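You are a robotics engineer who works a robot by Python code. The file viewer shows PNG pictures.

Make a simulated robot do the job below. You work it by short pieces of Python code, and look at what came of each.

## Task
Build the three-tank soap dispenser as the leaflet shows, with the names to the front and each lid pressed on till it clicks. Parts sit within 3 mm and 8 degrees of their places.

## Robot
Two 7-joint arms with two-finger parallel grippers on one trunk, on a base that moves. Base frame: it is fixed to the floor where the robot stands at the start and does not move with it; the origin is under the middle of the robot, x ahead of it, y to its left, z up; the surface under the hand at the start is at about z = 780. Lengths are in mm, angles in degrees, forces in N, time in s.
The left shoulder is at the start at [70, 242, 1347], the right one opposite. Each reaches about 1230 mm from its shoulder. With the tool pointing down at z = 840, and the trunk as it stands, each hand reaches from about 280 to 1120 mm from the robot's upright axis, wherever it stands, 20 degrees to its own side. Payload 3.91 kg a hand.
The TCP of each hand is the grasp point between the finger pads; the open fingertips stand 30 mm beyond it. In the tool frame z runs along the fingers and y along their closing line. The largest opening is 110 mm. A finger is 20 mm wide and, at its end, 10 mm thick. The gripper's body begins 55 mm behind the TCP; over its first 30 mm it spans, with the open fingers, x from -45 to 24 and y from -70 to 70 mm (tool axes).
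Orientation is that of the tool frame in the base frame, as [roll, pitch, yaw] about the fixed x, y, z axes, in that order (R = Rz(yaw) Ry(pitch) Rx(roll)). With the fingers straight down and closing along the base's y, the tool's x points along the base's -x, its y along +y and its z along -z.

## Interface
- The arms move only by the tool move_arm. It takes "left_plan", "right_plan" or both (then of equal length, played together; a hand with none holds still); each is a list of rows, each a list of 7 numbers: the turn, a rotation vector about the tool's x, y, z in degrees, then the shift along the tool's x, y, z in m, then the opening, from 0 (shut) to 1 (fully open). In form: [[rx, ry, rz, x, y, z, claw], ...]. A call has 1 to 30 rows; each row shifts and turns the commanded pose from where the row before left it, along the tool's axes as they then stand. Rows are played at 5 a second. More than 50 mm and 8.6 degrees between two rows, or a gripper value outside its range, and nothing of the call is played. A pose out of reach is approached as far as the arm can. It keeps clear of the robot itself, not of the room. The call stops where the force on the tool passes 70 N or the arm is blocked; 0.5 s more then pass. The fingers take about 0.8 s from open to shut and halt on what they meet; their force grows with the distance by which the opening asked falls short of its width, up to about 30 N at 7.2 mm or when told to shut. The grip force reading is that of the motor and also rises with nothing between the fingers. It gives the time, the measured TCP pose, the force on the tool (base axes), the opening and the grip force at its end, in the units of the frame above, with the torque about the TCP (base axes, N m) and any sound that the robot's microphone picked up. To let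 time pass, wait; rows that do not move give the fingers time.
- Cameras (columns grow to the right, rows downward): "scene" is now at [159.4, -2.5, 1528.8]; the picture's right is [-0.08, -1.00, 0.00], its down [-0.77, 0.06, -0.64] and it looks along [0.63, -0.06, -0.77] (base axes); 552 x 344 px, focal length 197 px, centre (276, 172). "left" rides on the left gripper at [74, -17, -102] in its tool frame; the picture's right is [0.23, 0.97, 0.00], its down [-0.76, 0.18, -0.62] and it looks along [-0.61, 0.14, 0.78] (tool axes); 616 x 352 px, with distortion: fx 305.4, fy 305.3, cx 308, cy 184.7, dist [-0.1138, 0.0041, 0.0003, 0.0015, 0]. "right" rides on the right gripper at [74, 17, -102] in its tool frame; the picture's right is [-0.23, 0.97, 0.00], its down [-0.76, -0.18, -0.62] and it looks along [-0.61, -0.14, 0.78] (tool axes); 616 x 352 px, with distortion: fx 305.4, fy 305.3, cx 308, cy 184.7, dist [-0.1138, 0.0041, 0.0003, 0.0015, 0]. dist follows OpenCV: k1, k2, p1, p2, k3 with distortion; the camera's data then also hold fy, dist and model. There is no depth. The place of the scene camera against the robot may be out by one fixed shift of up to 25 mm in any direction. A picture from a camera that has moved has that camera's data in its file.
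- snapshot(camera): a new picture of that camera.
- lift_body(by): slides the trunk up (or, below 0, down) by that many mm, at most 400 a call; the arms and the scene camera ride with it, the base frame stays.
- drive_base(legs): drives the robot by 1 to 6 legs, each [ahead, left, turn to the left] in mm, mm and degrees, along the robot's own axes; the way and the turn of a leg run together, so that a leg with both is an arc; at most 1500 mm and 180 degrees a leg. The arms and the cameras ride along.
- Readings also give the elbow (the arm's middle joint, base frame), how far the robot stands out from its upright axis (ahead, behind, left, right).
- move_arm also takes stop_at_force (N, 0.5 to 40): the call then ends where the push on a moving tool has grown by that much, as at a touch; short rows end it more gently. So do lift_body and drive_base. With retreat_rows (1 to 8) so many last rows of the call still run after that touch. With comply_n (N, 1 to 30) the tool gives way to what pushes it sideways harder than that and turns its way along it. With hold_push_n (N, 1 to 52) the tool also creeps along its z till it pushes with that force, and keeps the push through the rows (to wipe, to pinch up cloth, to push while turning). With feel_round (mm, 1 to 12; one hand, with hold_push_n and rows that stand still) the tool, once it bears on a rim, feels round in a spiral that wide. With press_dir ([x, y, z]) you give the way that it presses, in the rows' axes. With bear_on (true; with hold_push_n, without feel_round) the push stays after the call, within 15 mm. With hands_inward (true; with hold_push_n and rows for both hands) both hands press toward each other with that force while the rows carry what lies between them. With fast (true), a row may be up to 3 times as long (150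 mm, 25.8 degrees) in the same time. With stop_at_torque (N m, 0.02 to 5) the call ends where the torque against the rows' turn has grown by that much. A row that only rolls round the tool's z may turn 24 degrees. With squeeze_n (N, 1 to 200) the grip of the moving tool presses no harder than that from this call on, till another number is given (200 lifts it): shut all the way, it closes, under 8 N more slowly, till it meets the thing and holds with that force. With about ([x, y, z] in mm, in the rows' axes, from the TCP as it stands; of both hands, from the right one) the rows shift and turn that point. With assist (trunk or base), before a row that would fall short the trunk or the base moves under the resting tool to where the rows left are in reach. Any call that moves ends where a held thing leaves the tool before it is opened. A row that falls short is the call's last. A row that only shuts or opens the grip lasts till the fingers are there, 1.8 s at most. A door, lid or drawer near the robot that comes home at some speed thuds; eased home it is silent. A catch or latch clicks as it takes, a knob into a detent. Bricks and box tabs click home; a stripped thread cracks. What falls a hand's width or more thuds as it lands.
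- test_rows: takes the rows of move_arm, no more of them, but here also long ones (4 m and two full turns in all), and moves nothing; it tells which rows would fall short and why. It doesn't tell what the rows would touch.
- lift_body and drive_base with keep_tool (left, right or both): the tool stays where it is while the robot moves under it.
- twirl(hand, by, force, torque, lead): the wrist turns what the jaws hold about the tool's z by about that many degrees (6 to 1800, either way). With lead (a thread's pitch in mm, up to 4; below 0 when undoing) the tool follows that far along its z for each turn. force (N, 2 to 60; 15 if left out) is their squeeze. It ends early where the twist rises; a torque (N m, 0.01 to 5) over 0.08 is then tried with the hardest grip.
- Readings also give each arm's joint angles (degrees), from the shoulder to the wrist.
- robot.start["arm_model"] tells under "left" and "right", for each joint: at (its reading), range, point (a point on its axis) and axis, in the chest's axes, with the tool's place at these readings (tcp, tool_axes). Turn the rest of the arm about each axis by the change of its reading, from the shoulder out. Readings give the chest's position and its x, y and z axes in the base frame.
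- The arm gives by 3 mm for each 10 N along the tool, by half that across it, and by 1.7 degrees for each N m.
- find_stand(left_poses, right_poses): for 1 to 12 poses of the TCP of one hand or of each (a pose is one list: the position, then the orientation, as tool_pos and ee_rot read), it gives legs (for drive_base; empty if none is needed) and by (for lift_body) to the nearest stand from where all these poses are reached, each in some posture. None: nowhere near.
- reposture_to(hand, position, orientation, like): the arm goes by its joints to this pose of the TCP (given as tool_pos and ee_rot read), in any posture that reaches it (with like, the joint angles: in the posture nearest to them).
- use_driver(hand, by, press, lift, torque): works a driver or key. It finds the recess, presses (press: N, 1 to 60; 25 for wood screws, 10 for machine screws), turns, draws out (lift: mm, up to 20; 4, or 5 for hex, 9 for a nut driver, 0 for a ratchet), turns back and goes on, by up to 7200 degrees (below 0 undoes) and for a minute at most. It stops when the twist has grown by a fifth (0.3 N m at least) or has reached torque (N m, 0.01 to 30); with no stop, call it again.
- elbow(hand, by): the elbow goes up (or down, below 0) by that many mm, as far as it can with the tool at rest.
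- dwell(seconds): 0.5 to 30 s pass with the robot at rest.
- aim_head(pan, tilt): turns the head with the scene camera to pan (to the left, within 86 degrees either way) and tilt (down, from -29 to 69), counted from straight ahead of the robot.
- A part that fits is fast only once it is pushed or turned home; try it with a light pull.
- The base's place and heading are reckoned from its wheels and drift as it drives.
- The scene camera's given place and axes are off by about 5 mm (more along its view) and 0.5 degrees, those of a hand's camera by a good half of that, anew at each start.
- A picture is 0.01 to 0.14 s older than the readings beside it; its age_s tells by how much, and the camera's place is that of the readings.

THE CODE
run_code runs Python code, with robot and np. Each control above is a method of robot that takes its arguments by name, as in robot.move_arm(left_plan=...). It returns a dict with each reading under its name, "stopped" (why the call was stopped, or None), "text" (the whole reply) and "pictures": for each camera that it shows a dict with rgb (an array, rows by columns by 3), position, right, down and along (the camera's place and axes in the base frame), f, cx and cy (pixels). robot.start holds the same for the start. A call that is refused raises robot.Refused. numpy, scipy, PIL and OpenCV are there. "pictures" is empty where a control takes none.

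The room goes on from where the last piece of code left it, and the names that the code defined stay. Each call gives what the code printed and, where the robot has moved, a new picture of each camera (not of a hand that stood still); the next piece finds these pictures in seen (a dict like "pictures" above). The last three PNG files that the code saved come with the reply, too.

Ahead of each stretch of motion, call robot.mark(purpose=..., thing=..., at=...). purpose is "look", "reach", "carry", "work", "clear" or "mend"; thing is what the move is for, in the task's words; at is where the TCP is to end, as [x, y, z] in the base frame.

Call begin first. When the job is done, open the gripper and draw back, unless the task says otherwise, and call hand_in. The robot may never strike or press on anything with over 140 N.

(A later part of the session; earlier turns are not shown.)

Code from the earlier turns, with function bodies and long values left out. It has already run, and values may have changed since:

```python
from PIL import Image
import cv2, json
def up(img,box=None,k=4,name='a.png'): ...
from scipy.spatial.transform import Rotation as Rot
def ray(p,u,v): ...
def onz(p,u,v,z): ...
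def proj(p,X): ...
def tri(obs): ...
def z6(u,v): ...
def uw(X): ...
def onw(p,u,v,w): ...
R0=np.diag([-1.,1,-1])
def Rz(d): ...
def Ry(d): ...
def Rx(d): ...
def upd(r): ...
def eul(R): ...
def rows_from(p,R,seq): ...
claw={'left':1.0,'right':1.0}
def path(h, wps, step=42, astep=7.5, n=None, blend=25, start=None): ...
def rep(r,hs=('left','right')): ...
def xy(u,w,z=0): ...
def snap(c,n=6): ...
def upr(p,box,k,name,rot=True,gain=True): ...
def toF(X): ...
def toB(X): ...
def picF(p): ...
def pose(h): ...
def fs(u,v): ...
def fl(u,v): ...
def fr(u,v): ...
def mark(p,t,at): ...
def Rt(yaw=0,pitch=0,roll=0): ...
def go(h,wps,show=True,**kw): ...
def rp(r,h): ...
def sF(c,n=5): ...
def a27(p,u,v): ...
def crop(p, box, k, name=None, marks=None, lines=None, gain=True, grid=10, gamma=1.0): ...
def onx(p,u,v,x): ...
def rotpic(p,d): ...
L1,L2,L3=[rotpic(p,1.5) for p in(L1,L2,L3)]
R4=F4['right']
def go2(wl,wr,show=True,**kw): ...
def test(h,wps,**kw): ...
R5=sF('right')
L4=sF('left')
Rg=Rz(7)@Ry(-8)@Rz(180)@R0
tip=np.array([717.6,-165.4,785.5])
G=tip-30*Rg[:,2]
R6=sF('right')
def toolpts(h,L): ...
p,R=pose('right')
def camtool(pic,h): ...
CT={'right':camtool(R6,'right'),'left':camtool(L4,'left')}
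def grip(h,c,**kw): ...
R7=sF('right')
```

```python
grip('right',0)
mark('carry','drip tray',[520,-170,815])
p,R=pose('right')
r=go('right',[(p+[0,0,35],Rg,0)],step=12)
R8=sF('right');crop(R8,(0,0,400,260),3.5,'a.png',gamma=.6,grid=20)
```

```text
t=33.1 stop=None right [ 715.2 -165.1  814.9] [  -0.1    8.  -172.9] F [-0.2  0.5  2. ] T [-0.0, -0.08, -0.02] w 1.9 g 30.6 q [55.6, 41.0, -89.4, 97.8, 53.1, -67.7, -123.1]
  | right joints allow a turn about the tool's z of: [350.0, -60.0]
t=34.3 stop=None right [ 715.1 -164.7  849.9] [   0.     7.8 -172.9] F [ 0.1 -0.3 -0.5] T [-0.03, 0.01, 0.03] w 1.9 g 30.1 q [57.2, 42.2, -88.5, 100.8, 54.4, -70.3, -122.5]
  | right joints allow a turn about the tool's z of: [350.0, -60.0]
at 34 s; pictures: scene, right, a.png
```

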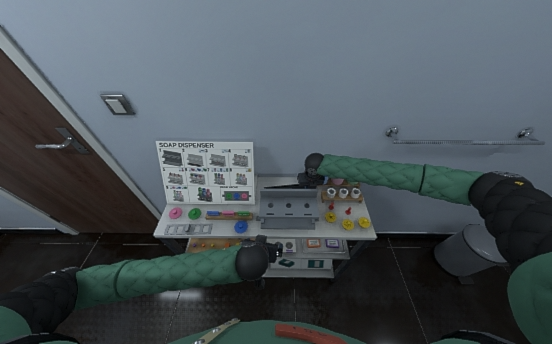

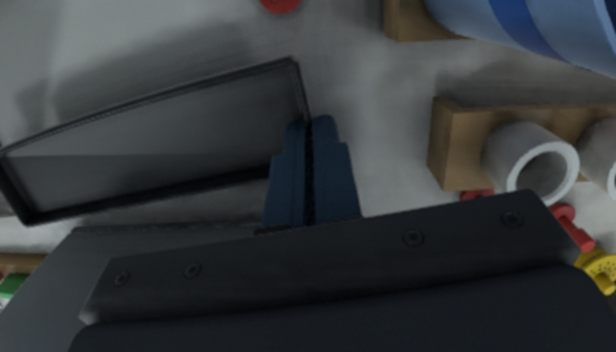

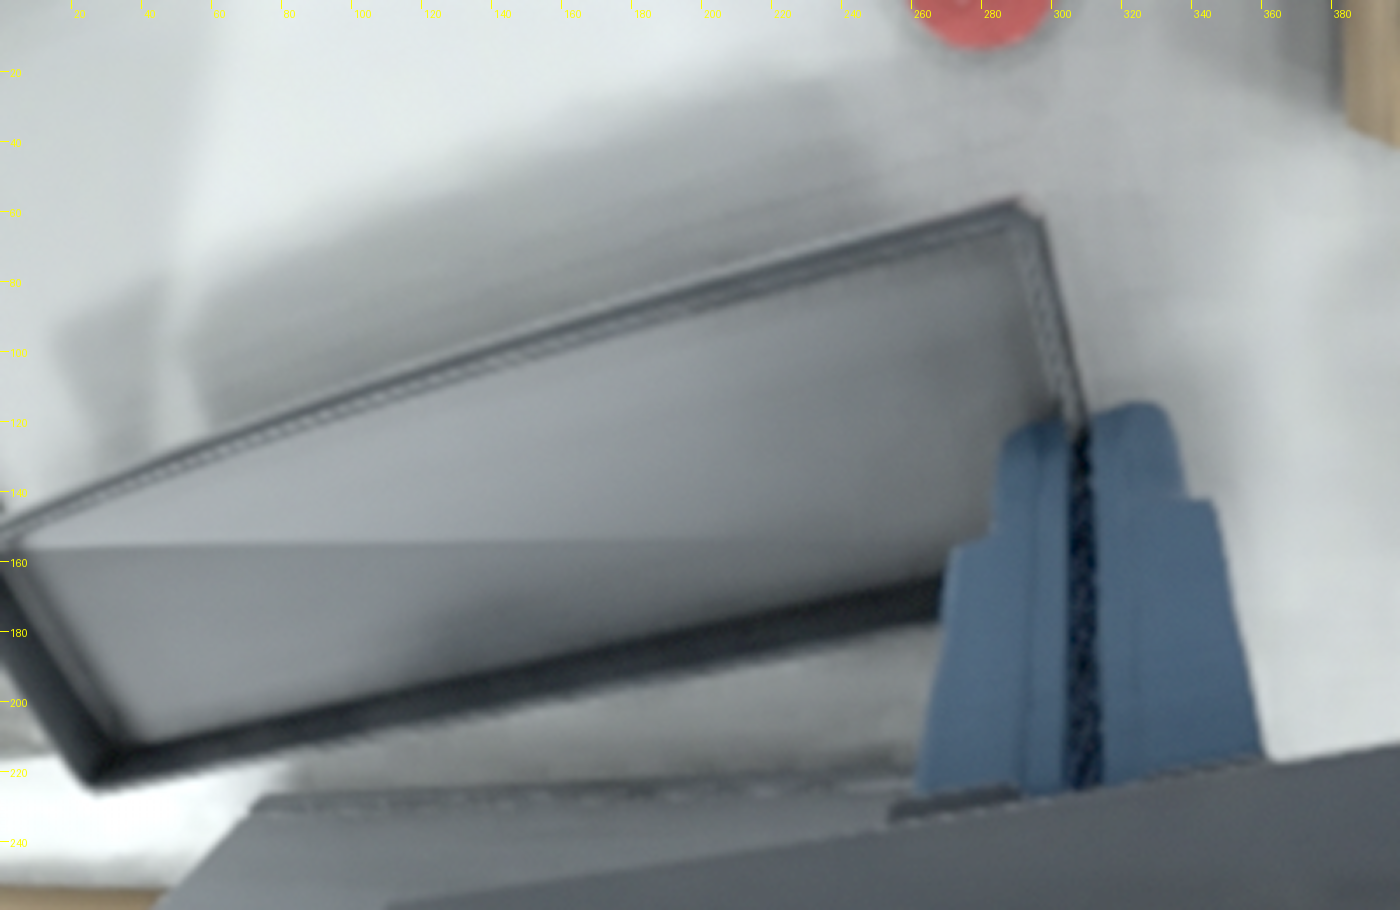

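```python
def Rf(pitch,yaw=0): return Rz(yaw)@Ry(-pitch)@Rz(180)@R0
w=[([715,-166,1000],Rf(8,5),0),([478,-170,1000],Rf(14,0),0),([478,-170,850],Rf(18,0),0),([505,-170.2,830],Rf(20,0),0)]
test('right',w,step=35,blend=20)
r=go('right',w,step=35,blend=20)
R9=sF('right');L5=sF('left');crop(L5,(60,30,380,230),5,'a.png',gamma=.6,grid=20)
```

```text
every row is in reach
t=39.0 stop=None right [ 505.8 -170.2  829.2] [  0.1  19.9 179.7] F [-0.1 -0.6  0.1] T [-0.03, 0.01, -0.01] w 1.9 g 29.9 q [46.4, 51.0, -95.6, 124.5, 22.6, -73.5, -92.5]
  | right joints allow a turn about the tool's z of: [320.0, -110.0]
at 39 s; pictures: scene, right, a.png
```

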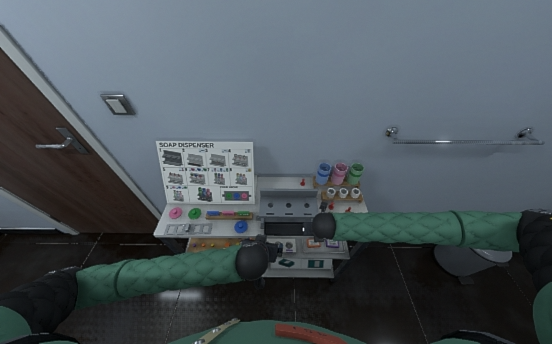

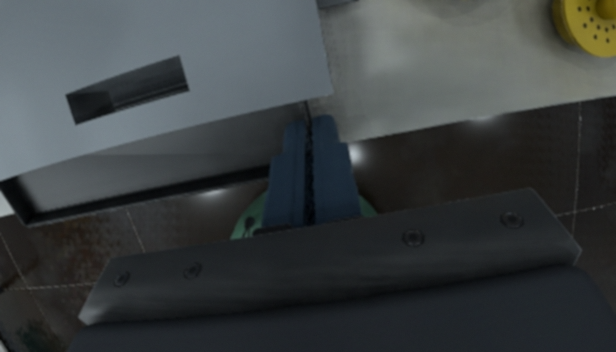

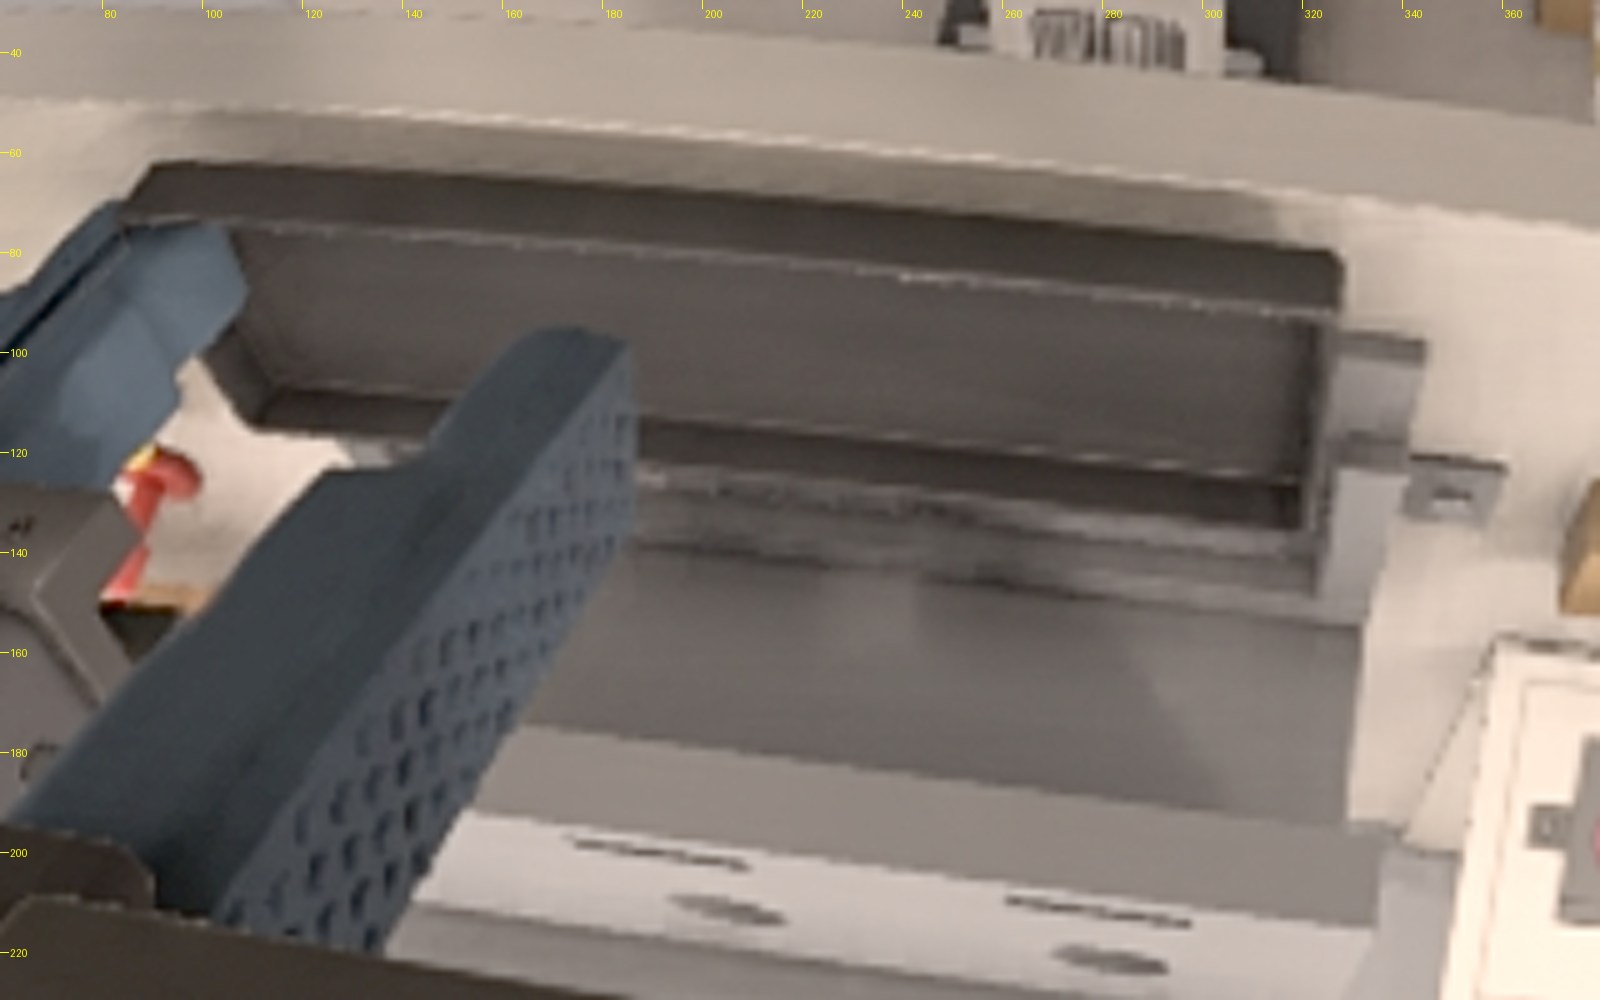

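```python
def multi(items,name,k=8,W=1600,gamma=.7):
    ims=[crop(p,b,k,gamma=gamma,grid=5 if k>=8 else 10,**(kw[0] if kw else {})) for p,b,*kw in items]
    x=y=0;hh=0;pos=[]
    for im in ims:
        if x+im.width>W: x=0;y+=hh+6;hh=0
        pos.append((x,y));x+=im.width+6;hh=max(hh,im.height)
    out=Image.new('RGB',(W,y+hh))
    for im,q in zip(ims,pos): out.paste(im,q)
    out.save(name)
def blob(p,u,v,r=25,dark=True,ch=None,show=False):
    # half-level region round (u,v): centroid and min-area box
    k=6;x0,y0=max(0,int(u-r)),max(0,int(v-r));A=p['rgb'][y0:int(v+r),x0:int(u+r)].astype(np.float32)
    A=A.mean(2) if ch is None else A@np.array(ch,np.float32)
    A=cv2.resize(A,None,fx=k,fy=k,interpolation=cv2.INTER_CUBIC)
    return A,x0,y0,k
multi([(R9,(55,45,200,130)),(R9,(305,0,355,110)),(R5,(440,50,530,100)),(R5,(430,130,510,175))],'a.png',k=8)
multi([(L3,(195,135,260,185)),(L3,(300,150,400,195)),(L2,(0,0,125,80)),(L2,(205,0,235,22)),(L3,(60,100,100,135))],'b.png',k=9)
multi([(R4,(385,12,425,48)),(R4,(465,0,505,35)),(R4,(535,0,575,28)),(R4,(320,8,350,38)),(L4,(165,192,300,230)),(L4,(320,90,365,140)),(L4,(98,68,135,110)),(R5,(520,0,545,25))],'c.png',k=10)
```

```text
at 39 s; pictures: a.png, b.png, c.png
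```

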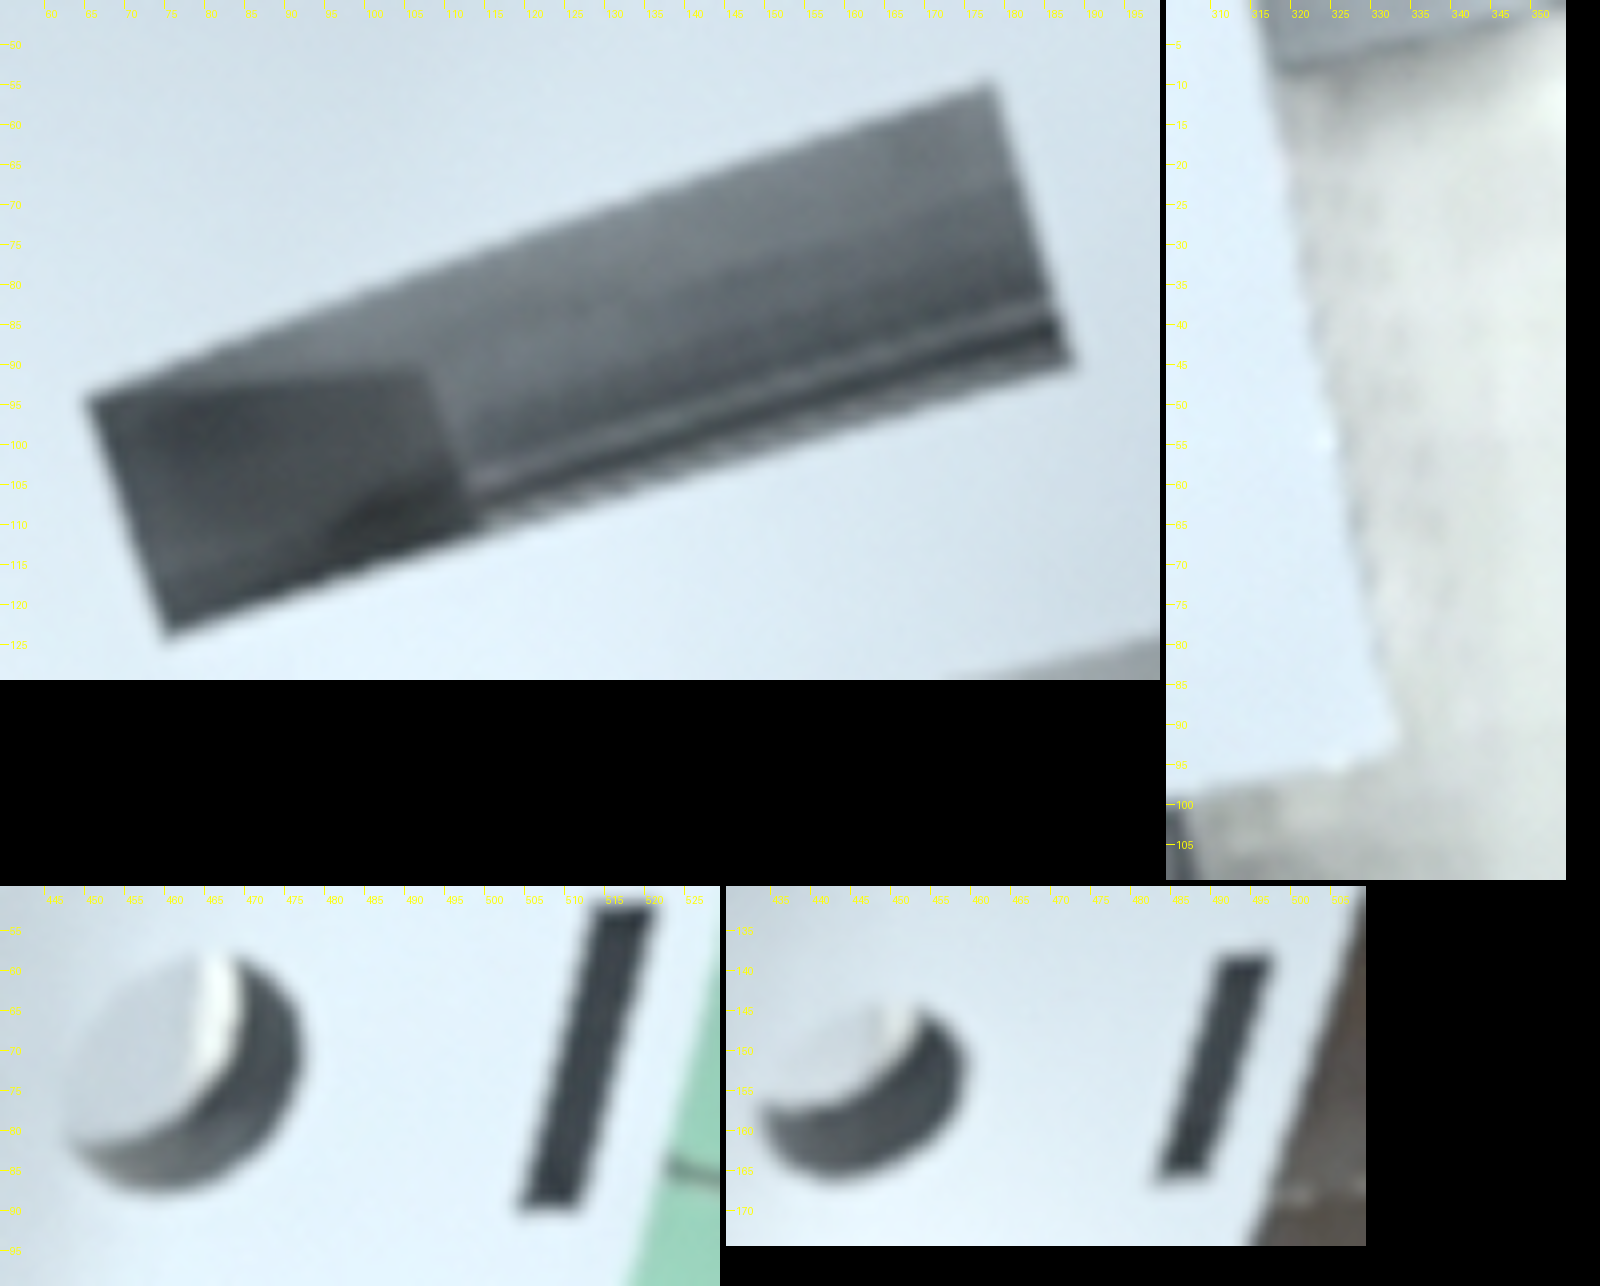

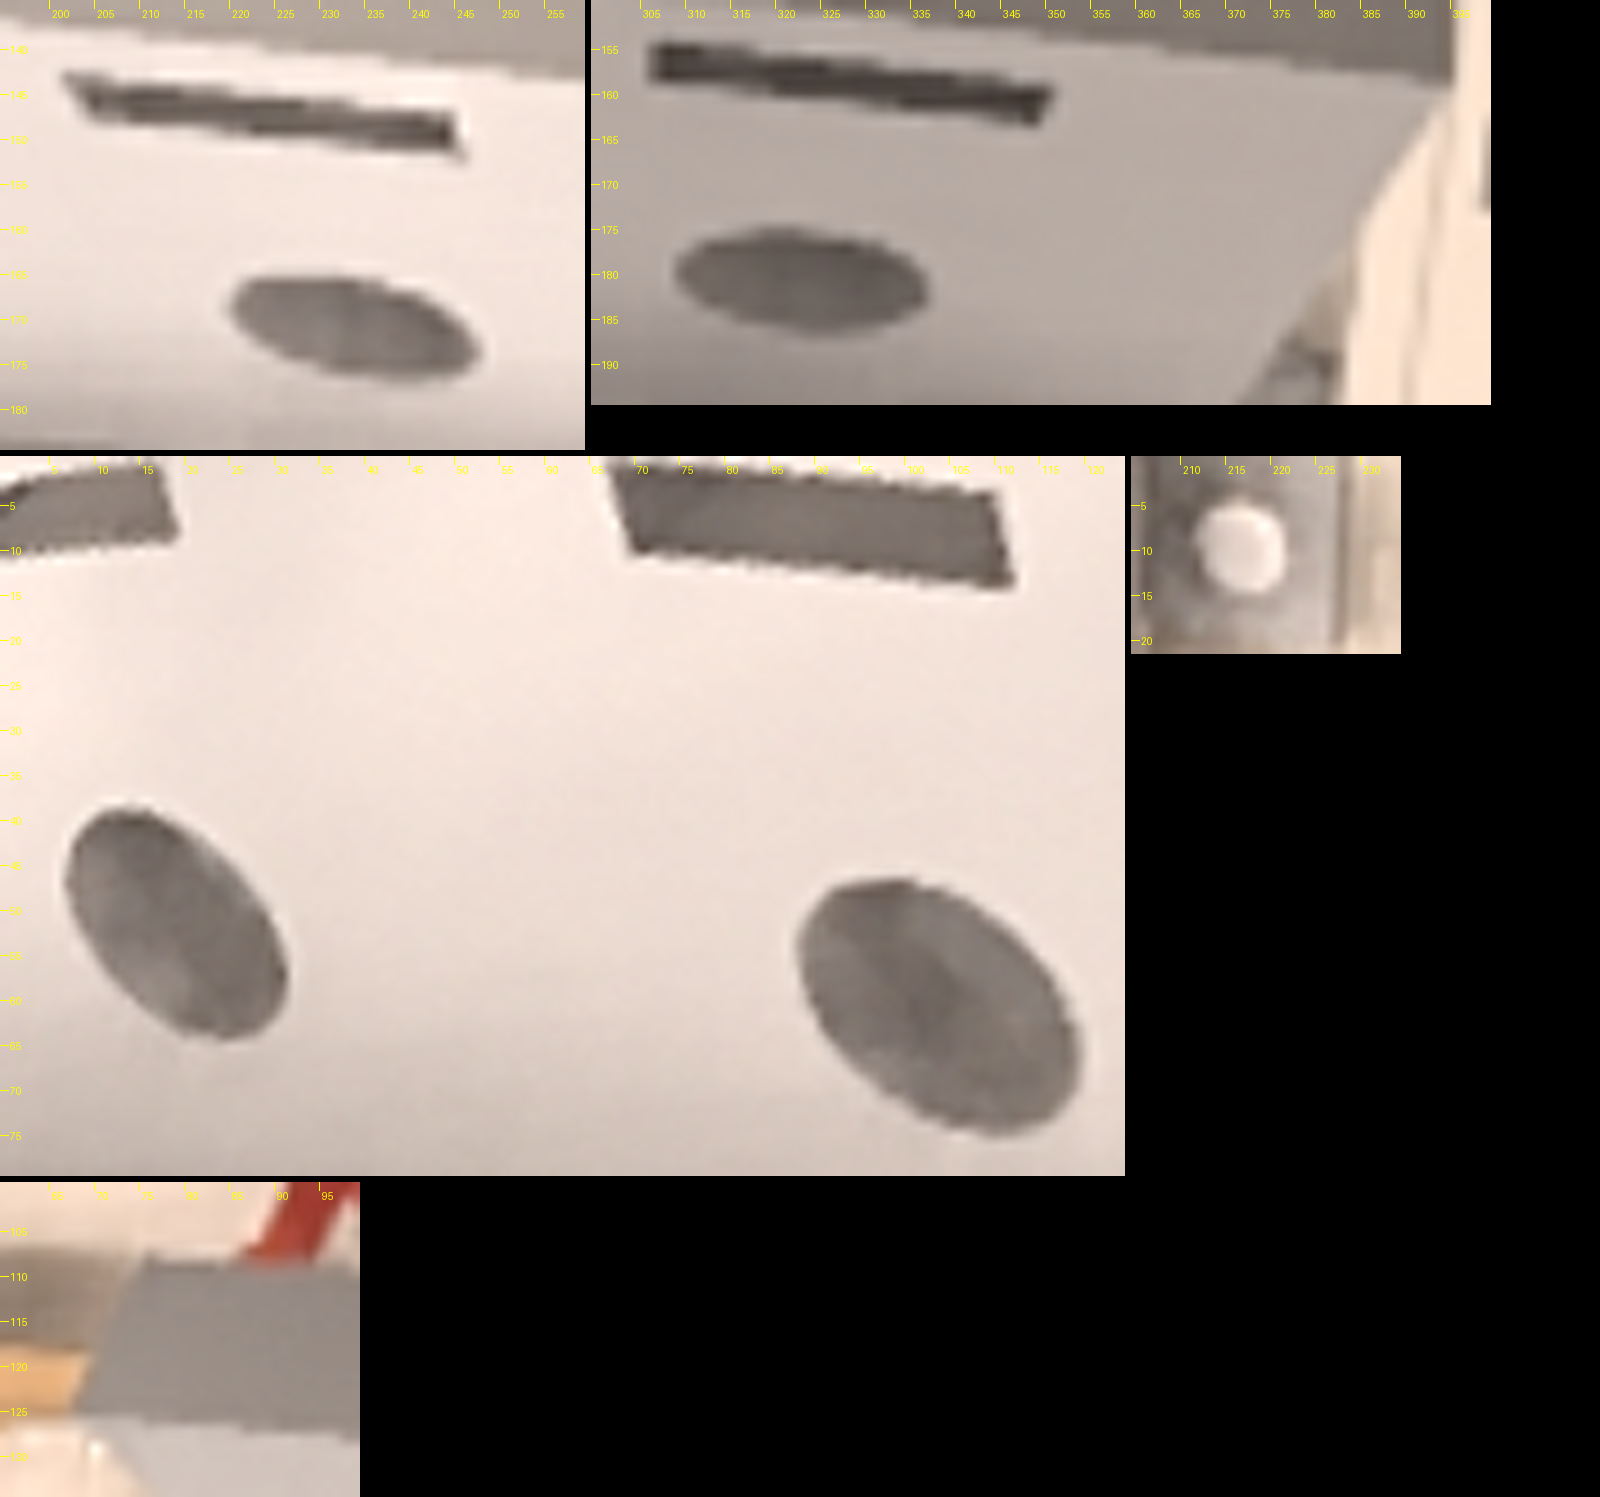

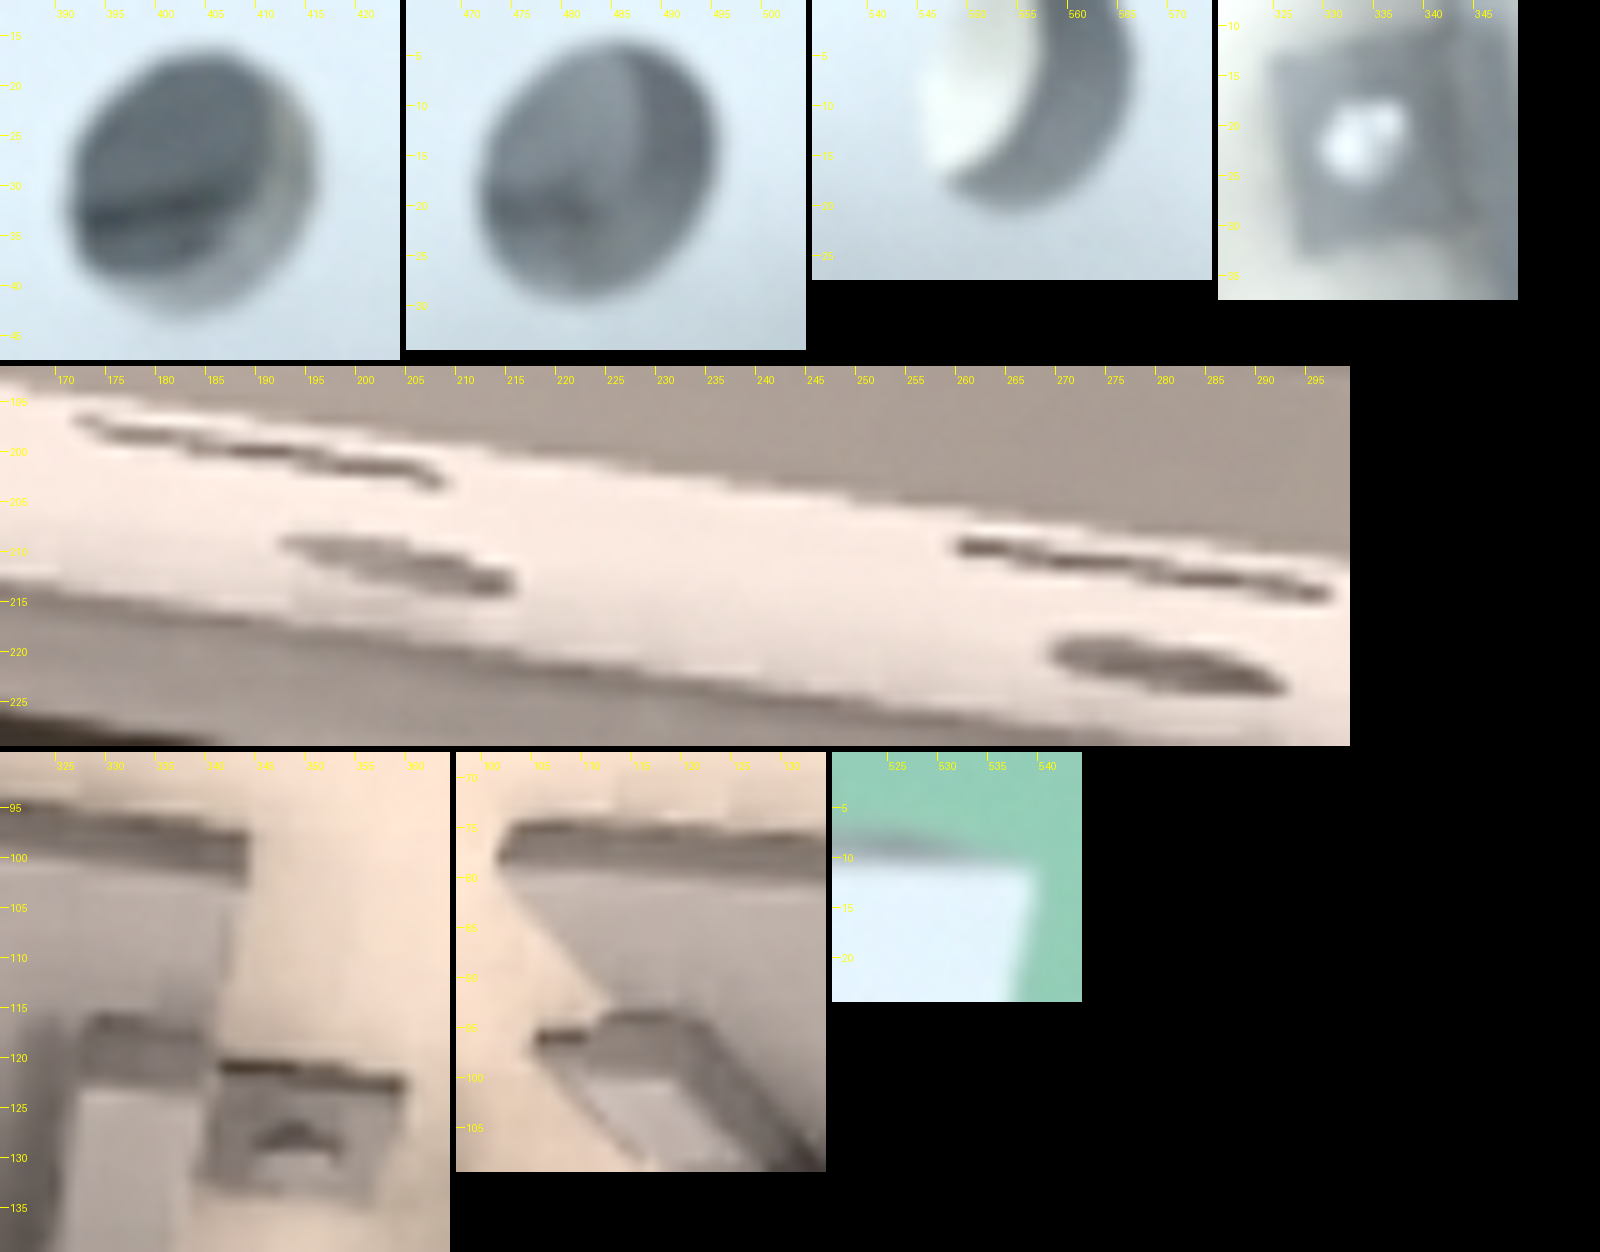

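```python
from scipy.optimize import least_squares
PIC=dict(L2=L2,L3=L3,L4=L4,R4=R4,R5=R5,R6=R6,R9=R9)
OBS=[] # (pic,name,u,v,sigma)
def ob(p,s_=0.5,**k):
    for n,(u,v) in k.items(): OBS.append((p,n,u,v,s_))
ob('R9',1.0,sR_bl=(64.5,94),sR_br=(178.7,54),sR_fr=(189.2,90.4),sR_fl=(75,124.7),shFR=(334,93.3))
ob('R5',hR=(462.3,72.6),hM=(447,155),sR_br=(513.5,51.8),sR_fr=(521.8,51.7),sR_fl=(511.7,89.8),sR_bl=(504.2,90),sM_br=(491.3,138.4),sM_fr=(498,138),sM_fl=(489.6,165.8),sM_bl=(483,166.3),shFR=(540,10.8))
ob('R4',hR=(403.7,29.8),hM=(483.7,16.7),hL=(555.8,8.2),scR=(333.3,21.7))
ob('L3',hM=(233.8,171),hL=(323,181),sM_c=(224,147.3),sL_c=(328,158.9),sL_fr=(305.8,153.8),sL_fl=(351,159.2),shFL=(395,159),shFR=(67.3,125.2),apFL=(391.5,47.5),apFR=(119.5,26.2),apFLb=(390.5,41.5),apFRb=(121.5,21.5),rLi=(370.5,73),rLo=(384.5,74),rRi=(137,52),rRo=(126,52),bLi=(358.5,112.5),bRi=(158.5,93),scL=(389.7,89))
ob('L2',hM=(19.2,51.4),hL=(103.8,60.7),sL_bl=(112.3,14.3),sL_br=(69.2,10),sL_fl=(110,3.7),sM_bl=(19.3,9),scL=(216.8,10.2))
ob('L4',hM=(204,211.2),hL=(281,221.4),sM_c=(190.5,200.2),sL_c=(278.5,212),apFL=(344.3,102.5),apFLb=(344.3,97.3),apFR=(101.5,78.8),apFRb=(103.2,74.3),rLi=(327.3,123),rLo=(339.6,124),rRi=(119,100.2),rRo=(108.5,100),scL=(349,130.3))
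# free points
ob('R4',pin3t=(388.7,162),pin3b=(384.7,150.3),tBR=(378.7,137),pin2t=(221.8,84.2),rackFL=(318,100.5),rackBL=(324,133))
ob('R5',pin3t=(222.5,56),pin3b=(229.5,47.8),tBR=(256.3,37.7),tFR=(307.5,24.8),tBL=(305,191.5),tFL=(341.5,185.5))
ob('R6',.8,tBR=(298.5,52.5),tFR=(319,142),tBL=(16,140.5),tFL=(53.5,202.5),rackBL=(449,113),rackFL=(440,192.5))
for p_,k_ in (('L2',dict(soapTL=(833,546),soapTR=(987,574),lotTR=(781,533),shTR=(594,489),leafBR=(1020,495),grateBR=(489,627))),('L3',dict(soapTL=(366,325),soapTR=(507,339),lotTR=(331,318),shTR=(171,292),leafBR=(606,354),grateBR=(67,433),pin2t=(1591,416)))):
    ob(p_,1.0,**{n:a27(None,*uv)[1:] for n,uv in k_.items()})
MP0=dict(x0=590,y0=-69,z0=892,yaw=0,pit=75,sx=-42,sl=15.5,sw=3.5,fx=-52,hw=122,az=-107,tz=-112,rx=-28,ri=110,rz=-97,bx=33,scy=132,scx=0,scz=-104,ax=-51)
def model(m,n):
    Y={'L':1,'M':0,'R':-1}
    if n[0]=='h' and len(n)==2: X=[0,Y[n[1]]*m['pit'],0]
    elif n[0]=='s' and n[2]=='_':
        X=[m['sx'],Y[n[1]]*m['pit'],0]
        if n[3]!='c': X[0]+=m['sw']*(1 if n[3]=='b' else -1);X[1]+=m['sl']*(1 if n[4]=='l' else -1)
    elif n[:3]=='shF': X=[m['fx'],Y[n[3]]*m['hw'],0]
    elif n[:3]=='apF': X=[m['ax'],Y[n[3]]*m['hw'],m['tz'] if len(n)==5 else m['az']]
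    elif n in('rLi','rRi','rLo','rRo'): X=[m['rx'],Y[n[1]]*(m['ri'] if n[2]=='i' else m['hw']),m['rz']]
    elif n in('bLi','bRi'): X=[m['bx'],Y[n[1]]*m['ri'],m['rz']]
    elif n in('scL','scR'): X=[m['scx'],Y[n[2]]*m['scy'],m['scz']]
    else: return None
    return np.array([m['x0'],m['y0'],m['z0']])+Rz(m['yaw'])@np.array(X,float)
def adj(p,c):
    q=dict(p);A=np.c_[p['right'],p['down'],p['along']]
    q['position']=p['position']+A@c[:3];A=A@Rot.from_rotvec(np.radians(c[3:6])).as_matrix()
    q['right'],q['down'],q['along']=A.T;return q
def nomcam(h):
    sg=1 if h=='right' else -1
    q=dict(CT[h]);q['position']=np.array([73.5,17.5*sg,-101.6])
    q['right']=np.array([-.2272*sg,.9739,0]);q['down']=np.array([-.7625,-.1778*sg,-.622]);q['along']=np.array([-.6058,-.1413*sg,.783]);return q
FING=[('right',-55.1,203,143),('right',55.1,424,95),('right',-16.55,273.7,126.5),('right',16.55,344.8,110.5),('right',-11.25,284.7,123),('right',11.25,333.5,113),('left',-54.9,186,98),('left',54.9,418.5,146.5)]
def solve(verbose=True):
    global CAL,M,FREE,PN
    mk=list(MP0);pk=list(PIC);fk=sorted({o[1] for o in OBS if model(MP0,o[1]) is None})
    f0=[tri([(PIC[o[0]],o[2],o[3]) for o in OBS if o[1]==n])[0] for n in fk]
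    x0=np.r_[[MP0[k] for k in mk],np.zeros(12),8.5,30,0,np.zeros(6*len(pk)),np.ravel(f0)]
    def un(x):
        m=dict(zip(mk,x));i=len(mk);c={'left':x[i:i+6],'right':x[i+6:i+12]};fg=x[i+12:i+15];i+=15
        pn={k:x[i+6*j:i+6*j+6] for j,k in enumerate(pk)};i+=6*len(pk)
        return m,c,fg,pn,dict(zip(fk,x[i:].reshape(-1,3)))
    def res(x,det=False):
        m,c,fg,pn,fr_=un(x);cam={k:adj(PIC[k],c['left' if k[0]=='L' else 'right']+pn[k]) for k in pk};out=[]
        for p,n,u,v,s_ in OBS:
            X=fr_[n] if n in fr_ else model(m,n);out.append((proj(cam[p],X)[0]-[u,v])/s_)
        for h,y,u,v in FING: out.append((proj(adj(nomcam(h),c[h]),[fg[0],y+np.sign(y)*fg[2],fg[1]])[0]-[u,v])/1.0)
        if det: return out
        pr=[c[h]/[3,3,3,.4,.4,.4] for h in c]+[pn[k]/[.5,.5,.5,.08,.08,.08] for k in pk]+[(fg-[9,30,0])/[1.5,.7,.5]]
        return np.concatenate(out+pr)
    sol=least_squares(res,x0,loss='soft_l1',f_scale=2,x_scale='jac')
    M,CAL,fg,PN,FREE=un(sol.x)
    if verbose:
        print('cost',sol.cost,{k:round(v,1) for k,v in M.items()});print({h:np.round(CAL[h],2).tolist() for h in CAL},fg)
        print({k:np.round(v,1).tolist() for k,v in FREE.items()});print({k:np.round(v[:3],1).tolist() for k,v in PN.items()})
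        for o,e in zip(OBS+FING,res(sol.x,True)):
            if np.abs(e).max()>2: print(o,e)
solve()
```

```text
cost 45.89281424464872 {'x0': np.float64(590.4), 'y0': np.float64(-66.2), 'z0': np.float64(890.0), 'yaw': np.float64(-0.7), 'pit': np.float64(75.2), 'sx': np.float64(-41.0), 'sl': np.float64(15.5), 'sw': np.float64(3.6), 'fx': np.float64(-52.1), 'hw': np.float64(119.9), 'az': np.float64(-106.4), 'tz': np.float64(-112.3), 'rx': np.float64(-29.6), 'ri': np.float64(107.7), 'rz': np.float64(-95.9), 'bx': np.float64(29.6), 'scy': np.float64(132.6), 'scx': np.float64(0.1), 'scz': np.float64(-106.7), 'ax': np.float64(-51.1)}
{'left': [1.76, -1.26, 4.23, 0.07, 0.21, 0.4], 'right': [-3.41, 1.92, -2.96, 0.08, 0.19, 0.35]} [ 9.8 30.1  0.9]
{'grateBR': [563.5, 272.1, 780.0], 'leafBR': [664.9, 88.1, 780.3], 'lotTR': [601.5, 174.4, 823.5], 'pin2t': [621.3, -348.2, 818.8], 'pin3b': [786.9, -154.5, 786.2], 'pin3t': [786.8, -155.0, 818.5], 'rackBL': [721.2, -237.7, 812.7], 'rackFL': [673.1, -237.2, 813.1], 'shTR': [600.6, 240.8, 825.7], 'soapTL': [598.4, 157.1, 825.7], 'soapTR': [600.0, 105.7, 825.5], 'tBL': [730.6, 39.3, 795.6], 'tBR': [755.4, -162.8, 796.0], 'tFL': [680.4, 31.1, 798.4], 'tFR': [704.2, -168.8, 795.8]}
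{'L2': [-0.1, 0.6, -0.1], 'L3': [-0.2, -0.4, 0.1], 'L4': [0.1, 0.1, 0.1], 'R4': [0.2, -0.5, -0.0], 'R5': [0.1, 0.3, -0.2], 'R6': [-0.2, 0.0, -0.2], 'R9': [0.6, -0.4, 0.2]}
('L3', 'apFLb', 390.5, 41.5, 0.5) [1.1 2.3]
('L3', 'bRi', 158.5, 93, 0.5) [ 3.2 -0.5]
at 39 s; pictures: none, as the robot has not moved
```

```python
def C(p,h): return adj(p,CAL[h])
def big(p,box,k,name):
    A=p['rgb'][box[1]:box[3],box[0]:box[2]].astype(np.float32).mean(2);lo,hi=np.percentile(A,[.5,99]);A=np.clip((A-lo)/(hi-lo),0,1)*255
    A=cv2.resize(A,None,fx=k,fy=k,interpolation=cv2.INTER_LANCZOS4)[::-1,::-1];Image.fromarray(np.clip(A,0,255).astype(np.uint8)).save(name)
big(L1,(270,55,390,160),12,'a.png');big(L1,(135,25,255,135),12,'b.png');big(L1,(405,80,500,180),12,'c.png')
```

```text
at 39 s; pictures: a.png, b.png, c.png
```

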